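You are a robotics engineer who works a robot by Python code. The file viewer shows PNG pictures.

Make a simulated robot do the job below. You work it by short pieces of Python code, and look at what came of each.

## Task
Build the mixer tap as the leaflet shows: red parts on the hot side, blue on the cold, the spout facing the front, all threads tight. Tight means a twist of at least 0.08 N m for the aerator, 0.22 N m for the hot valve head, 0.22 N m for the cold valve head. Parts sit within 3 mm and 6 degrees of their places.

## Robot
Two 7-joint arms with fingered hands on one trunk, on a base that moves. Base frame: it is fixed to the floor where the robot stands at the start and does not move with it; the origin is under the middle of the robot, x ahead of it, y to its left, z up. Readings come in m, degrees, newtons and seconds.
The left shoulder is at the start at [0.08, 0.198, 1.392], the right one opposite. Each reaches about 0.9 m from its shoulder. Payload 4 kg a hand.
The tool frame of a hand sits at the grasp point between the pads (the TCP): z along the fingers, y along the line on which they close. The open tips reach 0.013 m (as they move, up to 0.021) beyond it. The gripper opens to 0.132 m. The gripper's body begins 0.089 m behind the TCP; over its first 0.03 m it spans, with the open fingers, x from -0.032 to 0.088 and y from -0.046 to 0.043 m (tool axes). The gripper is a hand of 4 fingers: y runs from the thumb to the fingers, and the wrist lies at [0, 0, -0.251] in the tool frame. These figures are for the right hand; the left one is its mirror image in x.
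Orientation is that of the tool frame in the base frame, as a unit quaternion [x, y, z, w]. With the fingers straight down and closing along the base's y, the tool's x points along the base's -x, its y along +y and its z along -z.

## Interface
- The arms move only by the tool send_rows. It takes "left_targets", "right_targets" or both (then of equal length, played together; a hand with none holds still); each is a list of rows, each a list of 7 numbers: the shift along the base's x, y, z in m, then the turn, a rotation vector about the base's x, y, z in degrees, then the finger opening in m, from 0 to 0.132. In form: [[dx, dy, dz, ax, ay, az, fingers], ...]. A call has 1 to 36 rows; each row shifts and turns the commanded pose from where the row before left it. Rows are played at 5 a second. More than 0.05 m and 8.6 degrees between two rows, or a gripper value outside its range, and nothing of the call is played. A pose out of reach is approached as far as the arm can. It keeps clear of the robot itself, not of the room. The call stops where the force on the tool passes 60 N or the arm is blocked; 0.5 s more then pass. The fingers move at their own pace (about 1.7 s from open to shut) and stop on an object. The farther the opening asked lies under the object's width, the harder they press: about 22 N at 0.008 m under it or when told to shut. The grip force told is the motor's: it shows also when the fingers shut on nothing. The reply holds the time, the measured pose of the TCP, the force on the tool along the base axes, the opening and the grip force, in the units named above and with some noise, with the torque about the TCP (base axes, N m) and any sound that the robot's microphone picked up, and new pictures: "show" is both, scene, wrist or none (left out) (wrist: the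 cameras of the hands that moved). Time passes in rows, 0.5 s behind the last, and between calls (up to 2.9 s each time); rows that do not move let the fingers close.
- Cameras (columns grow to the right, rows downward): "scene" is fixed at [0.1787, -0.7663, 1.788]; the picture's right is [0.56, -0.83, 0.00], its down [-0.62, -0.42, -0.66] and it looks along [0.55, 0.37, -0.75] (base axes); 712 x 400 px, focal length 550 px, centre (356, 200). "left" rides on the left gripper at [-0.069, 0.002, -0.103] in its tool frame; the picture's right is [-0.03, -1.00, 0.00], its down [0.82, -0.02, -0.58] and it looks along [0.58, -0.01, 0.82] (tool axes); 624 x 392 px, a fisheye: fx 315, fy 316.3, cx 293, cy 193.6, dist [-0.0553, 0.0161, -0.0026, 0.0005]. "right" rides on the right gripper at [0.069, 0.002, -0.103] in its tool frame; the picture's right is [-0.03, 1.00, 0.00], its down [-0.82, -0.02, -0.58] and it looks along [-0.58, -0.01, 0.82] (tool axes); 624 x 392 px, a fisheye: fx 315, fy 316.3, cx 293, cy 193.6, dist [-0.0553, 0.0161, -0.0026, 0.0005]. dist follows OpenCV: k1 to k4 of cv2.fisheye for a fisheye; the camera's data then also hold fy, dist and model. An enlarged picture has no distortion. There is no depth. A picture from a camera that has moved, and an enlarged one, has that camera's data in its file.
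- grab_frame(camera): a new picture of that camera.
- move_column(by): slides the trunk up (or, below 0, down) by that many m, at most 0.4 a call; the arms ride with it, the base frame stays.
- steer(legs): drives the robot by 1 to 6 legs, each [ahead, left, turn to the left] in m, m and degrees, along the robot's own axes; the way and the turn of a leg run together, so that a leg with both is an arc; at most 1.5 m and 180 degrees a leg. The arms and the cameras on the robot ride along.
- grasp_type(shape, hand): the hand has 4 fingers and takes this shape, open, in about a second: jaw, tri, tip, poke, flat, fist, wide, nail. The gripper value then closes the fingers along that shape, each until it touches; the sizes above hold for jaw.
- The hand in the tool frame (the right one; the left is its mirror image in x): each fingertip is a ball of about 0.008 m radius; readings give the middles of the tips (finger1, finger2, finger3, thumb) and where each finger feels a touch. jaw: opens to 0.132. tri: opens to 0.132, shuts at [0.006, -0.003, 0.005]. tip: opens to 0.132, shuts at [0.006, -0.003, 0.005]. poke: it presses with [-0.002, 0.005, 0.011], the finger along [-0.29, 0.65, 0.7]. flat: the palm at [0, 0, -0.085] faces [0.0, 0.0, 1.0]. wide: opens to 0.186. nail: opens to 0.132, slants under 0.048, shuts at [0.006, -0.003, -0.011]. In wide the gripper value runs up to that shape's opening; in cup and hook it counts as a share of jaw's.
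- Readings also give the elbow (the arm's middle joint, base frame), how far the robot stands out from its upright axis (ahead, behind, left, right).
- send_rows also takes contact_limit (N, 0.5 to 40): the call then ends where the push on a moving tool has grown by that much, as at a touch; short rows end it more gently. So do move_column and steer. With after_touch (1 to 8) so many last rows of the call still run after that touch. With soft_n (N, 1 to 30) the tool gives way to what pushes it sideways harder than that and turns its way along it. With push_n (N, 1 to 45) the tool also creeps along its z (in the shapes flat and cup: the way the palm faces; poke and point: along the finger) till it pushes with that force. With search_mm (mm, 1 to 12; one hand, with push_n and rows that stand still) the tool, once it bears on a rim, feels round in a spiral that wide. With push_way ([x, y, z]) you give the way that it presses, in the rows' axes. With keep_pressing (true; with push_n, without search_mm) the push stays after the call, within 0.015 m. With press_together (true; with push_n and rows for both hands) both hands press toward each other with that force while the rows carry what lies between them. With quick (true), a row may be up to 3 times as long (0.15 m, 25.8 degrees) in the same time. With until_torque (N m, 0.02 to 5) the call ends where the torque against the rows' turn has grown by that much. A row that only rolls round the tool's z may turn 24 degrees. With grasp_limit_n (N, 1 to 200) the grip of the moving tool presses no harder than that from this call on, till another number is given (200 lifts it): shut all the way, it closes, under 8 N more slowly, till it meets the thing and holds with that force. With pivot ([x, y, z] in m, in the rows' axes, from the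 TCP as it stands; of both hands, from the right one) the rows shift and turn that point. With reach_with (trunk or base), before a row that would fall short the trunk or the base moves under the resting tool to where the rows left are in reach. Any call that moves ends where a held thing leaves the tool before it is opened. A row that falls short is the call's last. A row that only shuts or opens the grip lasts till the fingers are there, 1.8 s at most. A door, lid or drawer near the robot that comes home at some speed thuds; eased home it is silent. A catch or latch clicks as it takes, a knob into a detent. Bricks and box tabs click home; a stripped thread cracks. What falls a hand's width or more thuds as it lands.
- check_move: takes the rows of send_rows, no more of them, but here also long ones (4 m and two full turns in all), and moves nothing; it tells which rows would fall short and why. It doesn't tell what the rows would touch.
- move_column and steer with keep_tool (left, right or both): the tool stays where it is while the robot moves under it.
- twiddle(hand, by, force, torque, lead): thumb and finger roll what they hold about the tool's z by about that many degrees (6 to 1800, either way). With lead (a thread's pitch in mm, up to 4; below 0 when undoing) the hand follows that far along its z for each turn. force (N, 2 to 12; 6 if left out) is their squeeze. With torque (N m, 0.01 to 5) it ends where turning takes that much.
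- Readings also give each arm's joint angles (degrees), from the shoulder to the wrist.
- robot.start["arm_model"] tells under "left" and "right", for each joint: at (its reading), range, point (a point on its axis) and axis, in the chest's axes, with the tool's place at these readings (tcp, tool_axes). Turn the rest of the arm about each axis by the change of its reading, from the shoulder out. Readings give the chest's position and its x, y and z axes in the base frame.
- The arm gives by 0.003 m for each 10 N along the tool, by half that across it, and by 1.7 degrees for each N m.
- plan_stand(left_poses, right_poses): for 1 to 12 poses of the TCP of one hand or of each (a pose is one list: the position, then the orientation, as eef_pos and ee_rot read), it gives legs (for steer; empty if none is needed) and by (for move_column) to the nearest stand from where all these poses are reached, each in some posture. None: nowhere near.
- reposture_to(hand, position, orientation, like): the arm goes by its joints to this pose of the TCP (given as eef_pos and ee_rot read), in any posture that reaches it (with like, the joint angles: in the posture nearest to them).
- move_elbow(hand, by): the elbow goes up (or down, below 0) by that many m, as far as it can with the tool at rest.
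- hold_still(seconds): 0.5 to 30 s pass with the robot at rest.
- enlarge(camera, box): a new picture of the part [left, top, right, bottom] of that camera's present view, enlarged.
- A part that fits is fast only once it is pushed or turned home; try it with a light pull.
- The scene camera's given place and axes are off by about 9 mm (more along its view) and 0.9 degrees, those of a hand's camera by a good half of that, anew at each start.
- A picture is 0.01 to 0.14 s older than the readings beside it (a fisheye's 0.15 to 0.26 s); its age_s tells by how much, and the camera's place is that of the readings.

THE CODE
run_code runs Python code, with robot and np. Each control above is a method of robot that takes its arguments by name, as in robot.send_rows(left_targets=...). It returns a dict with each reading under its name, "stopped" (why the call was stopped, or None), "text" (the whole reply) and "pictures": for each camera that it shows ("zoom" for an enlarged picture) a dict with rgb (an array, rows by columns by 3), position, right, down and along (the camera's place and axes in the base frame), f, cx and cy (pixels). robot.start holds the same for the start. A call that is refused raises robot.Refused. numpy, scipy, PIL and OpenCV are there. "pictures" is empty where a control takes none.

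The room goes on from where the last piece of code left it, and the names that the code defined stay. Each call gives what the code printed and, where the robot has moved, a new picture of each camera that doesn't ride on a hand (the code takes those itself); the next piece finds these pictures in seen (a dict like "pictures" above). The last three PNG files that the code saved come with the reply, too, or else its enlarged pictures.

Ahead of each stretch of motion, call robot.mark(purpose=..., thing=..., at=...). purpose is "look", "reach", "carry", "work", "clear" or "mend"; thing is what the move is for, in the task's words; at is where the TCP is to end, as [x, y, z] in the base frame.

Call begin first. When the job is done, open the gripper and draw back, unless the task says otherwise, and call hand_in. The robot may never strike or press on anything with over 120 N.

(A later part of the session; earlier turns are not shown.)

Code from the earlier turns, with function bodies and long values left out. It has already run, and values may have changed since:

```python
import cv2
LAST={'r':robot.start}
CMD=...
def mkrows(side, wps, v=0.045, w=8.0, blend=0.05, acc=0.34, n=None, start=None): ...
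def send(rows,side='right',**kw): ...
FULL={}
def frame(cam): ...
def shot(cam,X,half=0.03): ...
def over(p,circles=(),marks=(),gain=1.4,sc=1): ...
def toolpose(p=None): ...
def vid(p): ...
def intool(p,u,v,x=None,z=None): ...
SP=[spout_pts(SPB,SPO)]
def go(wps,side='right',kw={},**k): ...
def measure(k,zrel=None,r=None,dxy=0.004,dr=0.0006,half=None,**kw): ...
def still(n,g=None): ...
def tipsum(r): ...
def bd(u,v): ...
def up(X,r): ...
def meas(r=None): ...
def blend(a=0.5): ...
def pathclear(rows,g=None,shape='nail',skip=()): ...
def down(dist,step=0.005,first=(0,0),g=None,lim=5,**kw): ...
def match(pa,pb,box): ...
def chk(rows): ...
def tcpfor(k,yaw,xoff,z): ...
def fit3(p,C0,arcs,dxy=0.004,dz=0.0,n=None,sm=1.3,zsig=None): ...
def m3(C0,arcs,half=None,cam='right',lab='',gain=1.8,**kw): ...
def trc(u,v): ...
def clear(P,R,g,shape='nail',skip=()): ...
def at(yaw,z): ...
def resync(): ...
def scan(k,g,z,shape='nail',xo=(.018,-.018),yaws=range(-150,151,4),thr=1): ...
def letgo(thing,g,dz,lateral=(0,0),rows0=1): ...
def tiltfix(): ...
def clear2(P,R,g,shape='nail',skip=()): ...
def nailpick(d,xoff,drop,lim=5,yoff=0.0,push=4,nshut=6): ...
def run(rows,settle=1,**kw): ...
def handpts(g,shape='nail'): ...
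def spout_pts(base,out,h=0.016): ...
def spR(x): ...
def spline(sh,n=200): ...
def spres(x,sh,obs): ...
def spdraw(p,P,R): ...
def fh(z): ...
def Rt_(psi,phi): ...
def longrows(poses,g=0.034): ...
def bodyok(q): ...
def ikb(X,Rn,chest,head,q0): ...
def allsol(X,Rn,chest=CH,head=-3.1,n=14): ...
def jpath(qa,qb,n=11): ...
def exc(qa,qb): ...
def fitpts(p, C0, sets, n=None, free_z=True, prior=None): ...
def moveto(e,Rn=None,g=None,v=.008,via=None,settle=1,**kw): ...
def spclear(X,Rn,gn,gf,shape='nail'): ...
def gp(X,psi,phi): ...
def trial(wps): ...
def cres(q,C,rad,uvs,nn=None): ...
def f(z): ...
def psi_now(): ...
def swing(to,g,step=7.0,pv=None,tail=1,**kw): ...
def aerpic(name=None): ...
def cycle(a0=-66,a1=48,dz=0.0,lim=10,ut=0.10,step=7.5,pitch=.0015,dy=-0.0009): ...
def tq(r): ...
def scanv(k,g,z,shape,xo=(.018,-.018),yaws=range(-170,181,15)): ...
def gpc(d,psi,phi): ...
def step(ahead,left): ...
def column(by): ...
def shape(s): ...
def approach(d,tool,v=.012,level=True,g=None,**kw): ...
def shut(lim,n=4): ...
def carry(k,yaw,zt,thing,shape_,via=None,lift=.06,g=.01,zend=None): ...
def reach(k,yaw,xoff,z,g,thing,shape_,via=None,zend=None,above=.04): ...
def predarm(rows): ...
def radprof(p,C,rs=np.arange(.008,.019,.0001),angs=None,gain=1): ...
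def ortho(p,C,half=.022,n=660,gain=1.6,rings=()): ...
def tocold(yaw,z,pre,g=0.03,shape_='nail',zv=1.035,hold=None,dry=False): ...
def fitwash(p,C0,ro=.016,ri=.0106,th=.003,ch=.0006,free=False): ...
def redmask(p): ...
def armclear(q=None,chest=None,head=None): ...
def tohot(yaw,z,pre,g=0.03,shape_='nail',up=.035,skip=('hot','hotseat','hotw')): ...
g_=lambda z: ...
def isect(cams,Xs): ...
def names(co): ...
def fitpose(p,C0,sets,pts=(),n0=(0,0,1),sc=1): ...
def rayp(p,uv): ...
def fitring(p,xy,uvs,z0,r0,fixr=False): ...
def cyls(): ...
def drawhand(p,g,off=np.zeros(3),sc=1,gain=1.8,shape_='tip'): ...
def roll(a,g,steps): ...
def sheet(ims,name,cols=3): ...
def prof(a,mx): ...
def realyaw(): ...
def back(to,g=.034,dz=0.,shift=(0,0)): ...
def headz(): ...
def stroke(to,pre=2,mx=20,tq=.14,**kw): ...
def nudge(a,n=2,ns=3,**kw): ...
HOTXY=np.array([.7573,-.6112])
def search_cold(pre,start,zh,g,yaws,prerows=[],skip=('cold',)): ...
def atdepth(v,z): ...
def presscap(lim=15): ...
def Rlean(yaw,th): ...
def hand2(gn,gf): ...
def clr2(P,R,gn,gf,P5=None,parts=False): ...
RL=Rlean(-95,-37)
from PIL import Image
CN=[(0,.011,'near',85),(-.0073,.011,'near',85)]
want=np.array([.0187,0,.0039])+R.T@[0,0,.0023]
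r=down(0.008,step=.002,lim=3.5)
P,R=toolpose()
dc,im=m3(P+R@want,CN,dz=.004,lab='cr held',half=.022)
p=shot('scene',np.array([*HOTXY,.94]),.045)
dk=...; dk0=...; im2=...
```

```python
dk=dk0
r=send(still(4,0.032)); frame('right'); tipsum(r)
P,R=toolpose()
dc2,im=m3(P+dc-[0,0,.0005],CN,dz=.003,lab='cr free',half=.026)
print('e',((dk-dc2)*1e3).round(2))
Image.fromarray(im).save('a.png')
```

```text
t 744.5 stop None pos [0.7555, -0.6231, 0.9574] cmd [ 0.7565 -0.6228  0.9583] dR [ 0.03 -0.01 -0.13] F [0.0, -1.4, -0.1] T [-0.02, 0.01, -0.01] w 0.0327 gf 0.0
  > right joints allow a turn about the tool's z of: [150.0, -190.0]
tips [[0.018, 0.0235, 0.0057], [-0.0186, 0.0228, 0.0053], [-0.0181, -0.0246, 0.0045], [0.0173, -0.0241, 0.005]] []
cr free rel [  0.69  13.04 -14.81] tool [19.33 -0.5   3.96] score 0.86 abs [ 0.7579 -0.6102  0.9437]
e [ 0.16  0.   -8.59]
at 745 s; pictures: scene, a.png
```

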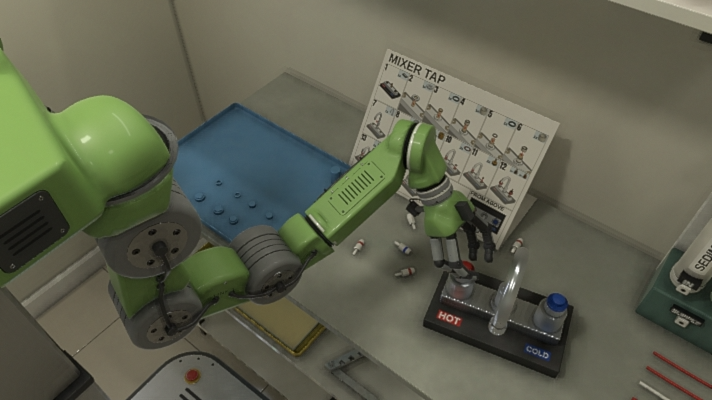

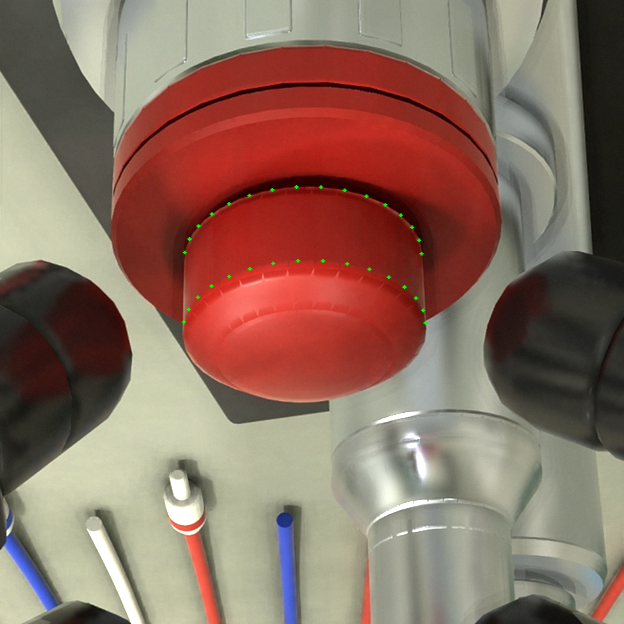

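```python
c=meas()
robot.mark(purpose='work',thing='red cap',at=[float(x) for x in c+[0,.0015,.011]])
r=send([[0,0,.008,0,0,0,.032],[0.0,.0015,.009,0,0,0,.028],[0,0,.001,0,0,0,.0]]+still(1,0.),grasp_limit_n=22); z0=r['right_eef_pos'][2]; tipsum(r)
r=send([[0,0,-.002,0,0,0,0]]*8,contact_limit=15); frame('right'); CMD['right']['p'][2]=meas()[2]; tipsum(r); print('travel',z0-meas()[2])
print([l for l in r['text'].split('\n') if 'sound' in l.lower() or 'snap' in l.lower() or 'heard' in l.lower()])
P,R=toolpose()
p=shot('right',np.array([.758,-.6097,.94]),.026); Image.fromarray(over(p,gain=1.8)).save('a.png')
```

```text
t 745.8 stop None pos [0.7564, -0.621, 0.9764] cmd [ 0.7565 -0.6213  0.9763] dR [ 0.03 -0.01 -0.13] F [0.4, -0.2, 0.0] T [-0.01, 0.0, 0.0] w 0.0115 gf 0.0
  > right joints allow a turn about the tool's z of: [150.0, -190.0]
tips [[0.0186, 0.0124, 0.0065], [-0.0184, 0.013, 0.0056], [-0.0181, -0.0139, 0.0052], [0.0185, -0.0143, 0.0049]] []
t 747.8 stop None pos [0.7563, -0.6211, 0.9679] cmd [ 0.7565 -0.6213  0.9603] dR [-0.25 -0.51 -0.38] F [1.7, -2.5, 13.3] T [0.07, -0.09, -0.06] w 0.0 gf 22.0
  > right joints allow a turn about the tool's z of: [150.0, -190.0]
  > heard: snap
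tips [[0.0192, 0.0039, 0.0048], [-0.0189, 0.0044, 0.0043], [-0.0182, -0.0048, 0.0053], [0.0177, -0.0048, 0.0045]] []
travel 0.008875501407319075
['heard: snap']
at 748 s; pictures: scene, a.png
```

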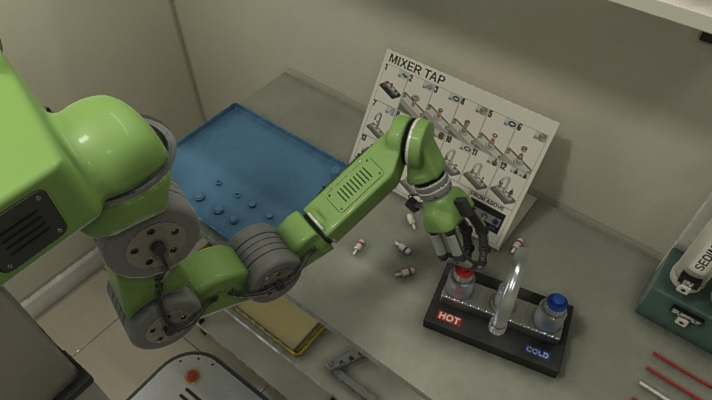

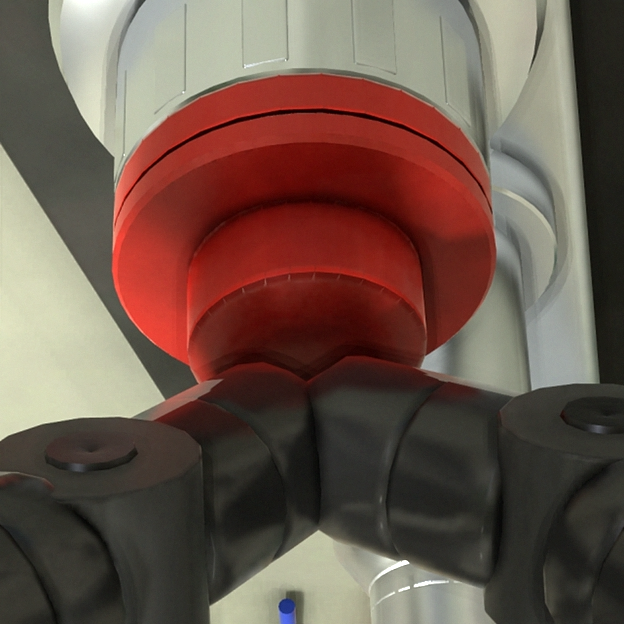

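```python
CMD['right']['p']=np.array([0.7565,-0.6213,0.9603]); c=CMD['right']['p'].copy()
E=np.array([.70,-.46,1.03])
rows=mkrows('right',[(c+[0,.004,.04],None,0.0),(c+[-.015,.06,.065],None,.05),(E,Rlean(-100,-30),.132)],v=.04,blend=.025)
print(len(rows),robot.check_move(right_targets=rows)['text']); print(pathclear(rows,shape='tip',skip=('cr',)))
if 'every row' in robot.check_move(right_targets=rows)['text']:
    robot.mark(purpose='clear',thing='mixer tap',at=[float(x) for x in E])
    r=run(rows,settle=2)
    frame('scene'); p=shot('scene',np.array([.76,-.695,.93]),.15); Image.fromarray(over(p,gain=1.6)).save('a.png')
    Image.fromarray(over(FULL['right'],gain=1.5) if False else (FULL['right']['rgb']*1.5).clip(0,255).astype('uint8')).save('b.png')
```

```text
8 right hand would fall short: row 6, 7, 8 (row 6: joint 3, 6 at its end (1 is at the shoulder); short by 0.015 m and 1.0 degrees; the last pose is in reach with the trunk moved by 0.05 m; with reach_with the robot looks for a place from which the rows are in reach)
right fingertips at the last pose, as now bent (base frame): [[0.706, -0.448, 1.016], [0.7, -0.478, 1.035], [0.691, -0.477, 1.034], [0.697, -0.446, 1.017]]
[(15.2, 'hotk'), (37.6, 'hotk'), (59.8, 'hotk'), (81.6, 'hotk'), (100.6, 'hotk'), (116.2, 'hotk'), (129.2, 'hotk'), (136.2, 'hotk')]
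at 748 s; pictures: scene
```

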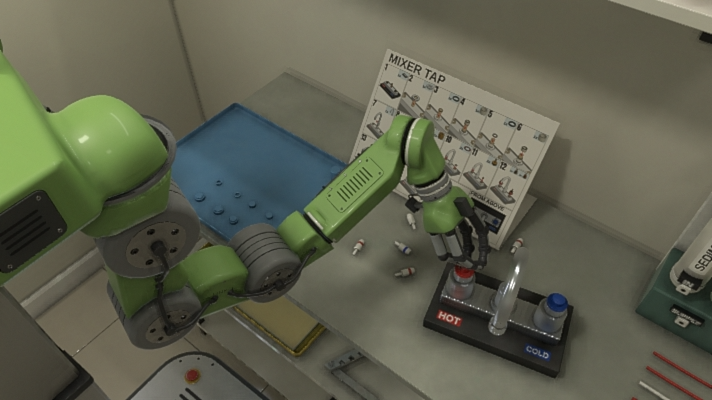

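```python
E=np.array([.755,-.45,1.0])
rows=mkrows('right',[(c+[0,.004,.038],None,0.0),(c+[0,.06,.05],None,.05),(E,RL,.132)],v=.04,blend=.025)
t=robot.check_move(right_targets=rows)['text']; print(len(rows),t); print(pathclear(rows,shape='tip',skip=('cr',)))
if 'every row' in t:
    robot.mark(purpose='clear',thing='mixer tap',at=[float(x) for x in E])
    r=run(rows,settle=2)
    frame('scene'); p=shot('scene',np.array([.76,-.695,.93]),.15); Image.fromarray(over(p,gain=1.6)).save('a.png')
    Image.fromarray((FULL['right']['rgb']*1.5).clip(0,255).astype('uint8')).save('b.png')
```

```text
7 every row is in reach
right fingertips at the last pose, as now bent (base frame): [[0.76, -0.439, 0.985], [0.757, -0.467, 1.007], [0.748, -0.467, 1.006], [0.751, -0.438, 0.986]]
[(16.9, 'hotk'), (40.3, 'hotk'), (63.2, 'hotk'), (89.3, 'hotk'), (114.0, 'hotk'), (135.1, 'hotk'), (146.4, 'hotk')]
t 750.0 stop None pos [0.7546, -0.45, 0.9992] cmd [ 0.755 -0.45   1.   ] dR [ 0.03 -0.01 -0.13] F [0.5, 0.4, -0.3] T [-0.02, 0.03, -0.02] w 0.0984 gf 0.2
  > right joints allow a turn about the tool's z of: [110.0, -230.0]
at 750 s; pictures: scene, a.png, b.png
```

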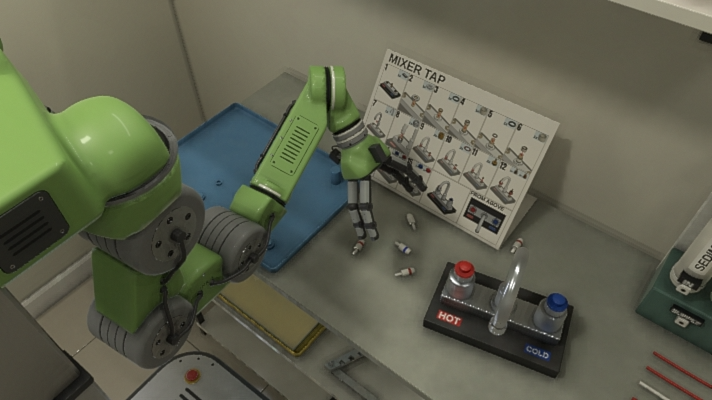

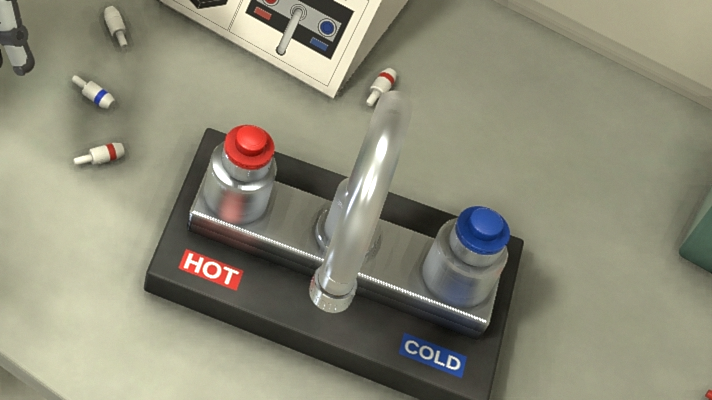

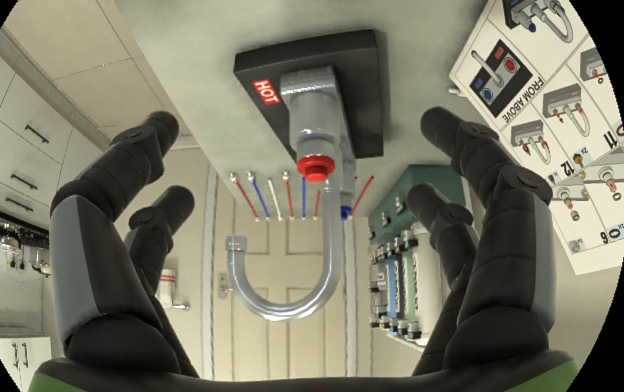

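```python
frame('scene'); frame('right')
print(len(SP), np.round(SP[0][[0,len(SP[0])//2,-1]],4))
p=shot('scene',np.array([.74,-.70,.97]),.10); im=over(p,marks=list(SP[0][::3]),gain=1.6); Image.fromarray(im).save('a.png')
p2=shot('right',np.array([.74,-.70,.97]),.12); im=over(p2,marks=list(SP[0][::3]),gain=1.6); Image.fromarray(im).save('b.png')
p3=robot.enlarge(camera='scene',box=[345,45,565,255])['pictures']['zoom']; Image.fromarray((p3['rgb']*1.5).clip(0,255).astype('uint8')).save('c.png')
```

```text
1 [[ 0.7725 -0.694   0.8701]
 [ 0.7717 -0.6941  1.0176]
 [ 0.6527 -0.7144  1.0027]]
at 750 s; pictures: a.png, b.png, c.png
```

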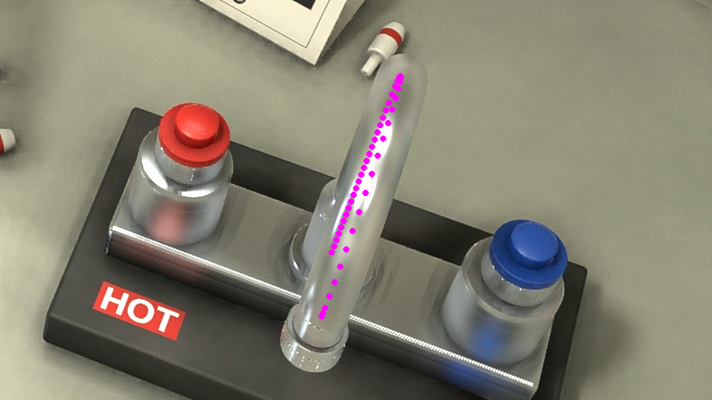

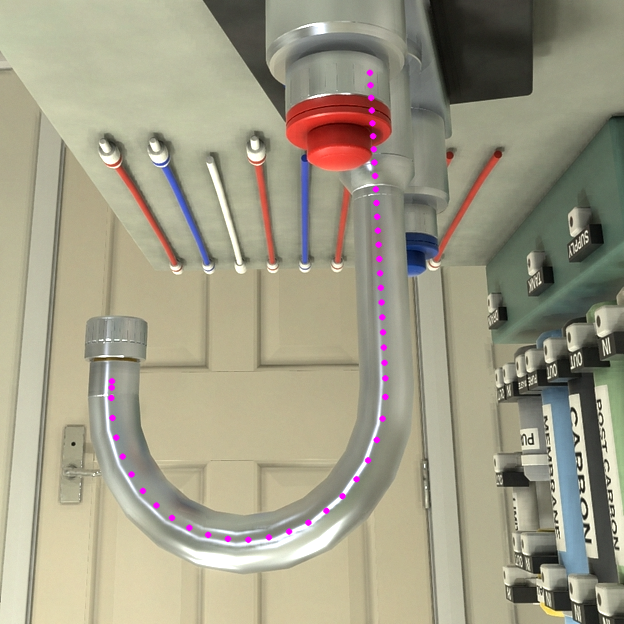

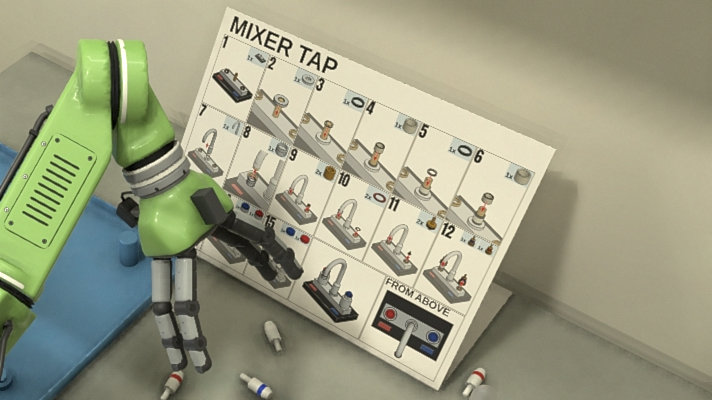

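```python
ims=[]
for cam,X,h in (('right',[.6527,-.7144,.988],.025),('right',[*HOTXY,.925],.04),('scene',[*HOTXY,.915],.04),('scene',[.7863,-.7783,.915],.04)):
    p=shot(cam,np.array(X),h); im=over(p,gain=1.6); H,W=im.shape[:2]; s=min(H,W); im=im[(H-s)//2:(H+s)//2,(W-s)//2:(W+s)//2]; ims.append(cv2.resize(im,(500,500),interpolation=cv2.INTER_CUBIC))
Image.fromarray(np.vstack([np.hstack(ims[:2]),np.hstack(ims[2:])])).save('a.png')
print(LAST['r']['text'])
```

```text
time_s: 750.0
left_eef_pos: [0.5202, 0.368, 0.9246]
left_ee_rot: [-0.596, 0.803, -0.001, -0.001]
left_force: [-0.5, 0.4, 0.3]
left_mean force: [-0.05, 0.11, -0.19]
left_torque: [0.0, -0.01, -0.05]
left_gripper_width: 0.1319
left_grip_force: 0.0
left_shape: jaw
left_fingertips: [[-0.0174, 0.0743, 0.0055], [0.0182, 0.0741, 0.0051], [0.0181, -0.074, 0.0058], [-0.0184, -0.0747, 0.0047]]
left_joint angles: [68.8, -45.9, 96.3, 63.9, 116.4, 152.2, -146.6]
left_elbow: [0.4027, 0.102, 1.0854]
right_eef_pos: [0.7546, -0.45, 0.9992]
right_ee_rot: [0.7, 0.64, -0.234, 0.214]
right_force: [0.5, 0.4, -0.3]
right_mean force: [0.11, 0.24, 0.12]
right_torque: [-0.02, 0.03, -0.02]
right_gripper_width: 0.0984
right_grip_force: 0.2
right_shape: tip
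right_fingertips: [[0.0179, 0.0605, 0.0063], [-0.0178, 0.0602, 0.0058], [-0.0184, -0.0599, 0.0059], [0.018, -0.0611, 0.0061]]
right_joint angles: [-5.9, -20.9, 89.5, 48.3, 26.0, -156.6, 56.7]
right_elbow: [0.4785, -0.3171, 1.0959]
right joints allow a turn about the tool's z of: [110.0, -230.0]
trunk travel left (down, up): [-0.691, 0.149]
robot x, y, heading: [0.3, -0.123, -2.6]
stands out: [0.547, 0.275, 0.595, 0.34]
chest position: [0.3004, -0.1209, 1.2804]
chest axes: [[0.9989, -0.0475, -0.0012], [0.0475, 0.9989, -0.0005], [0.0012, 0.0005, 1.0]]
at 750 s; pictures: a.png
```

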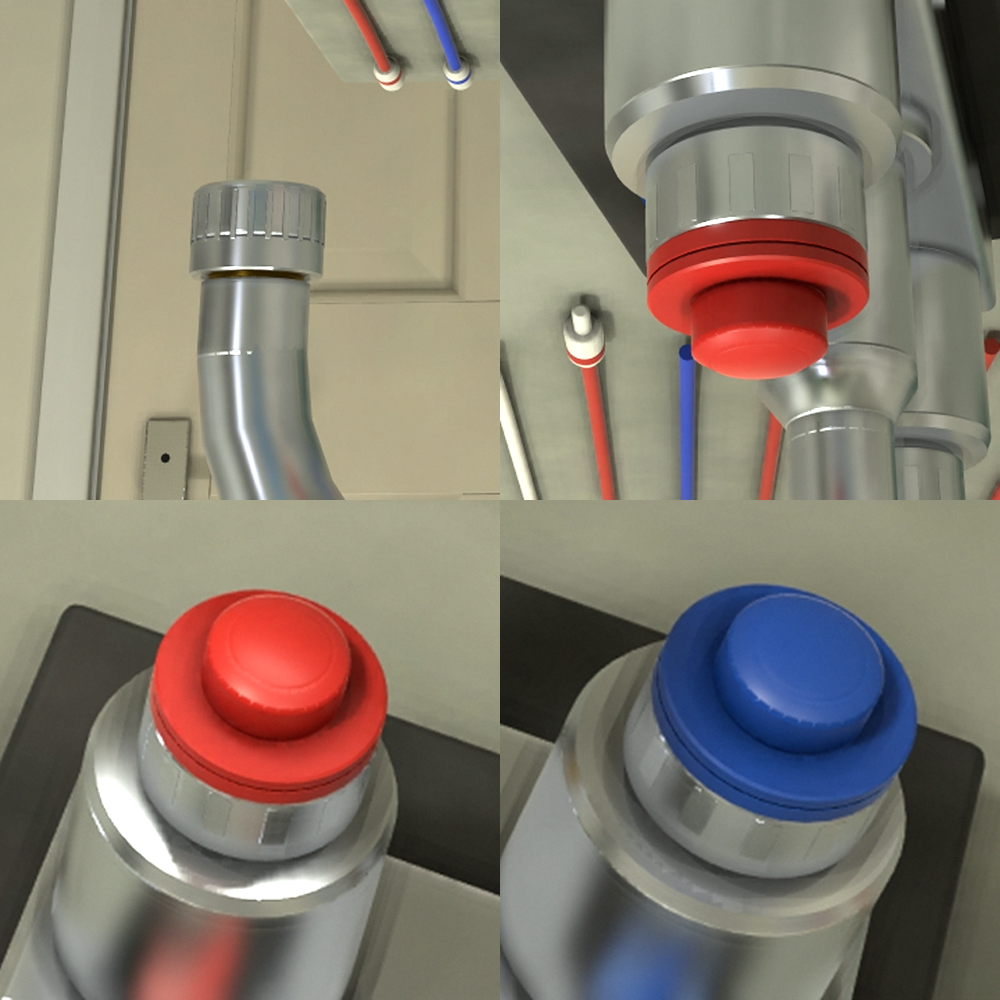

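Request:
hand_in()

```text
Handed in.
```

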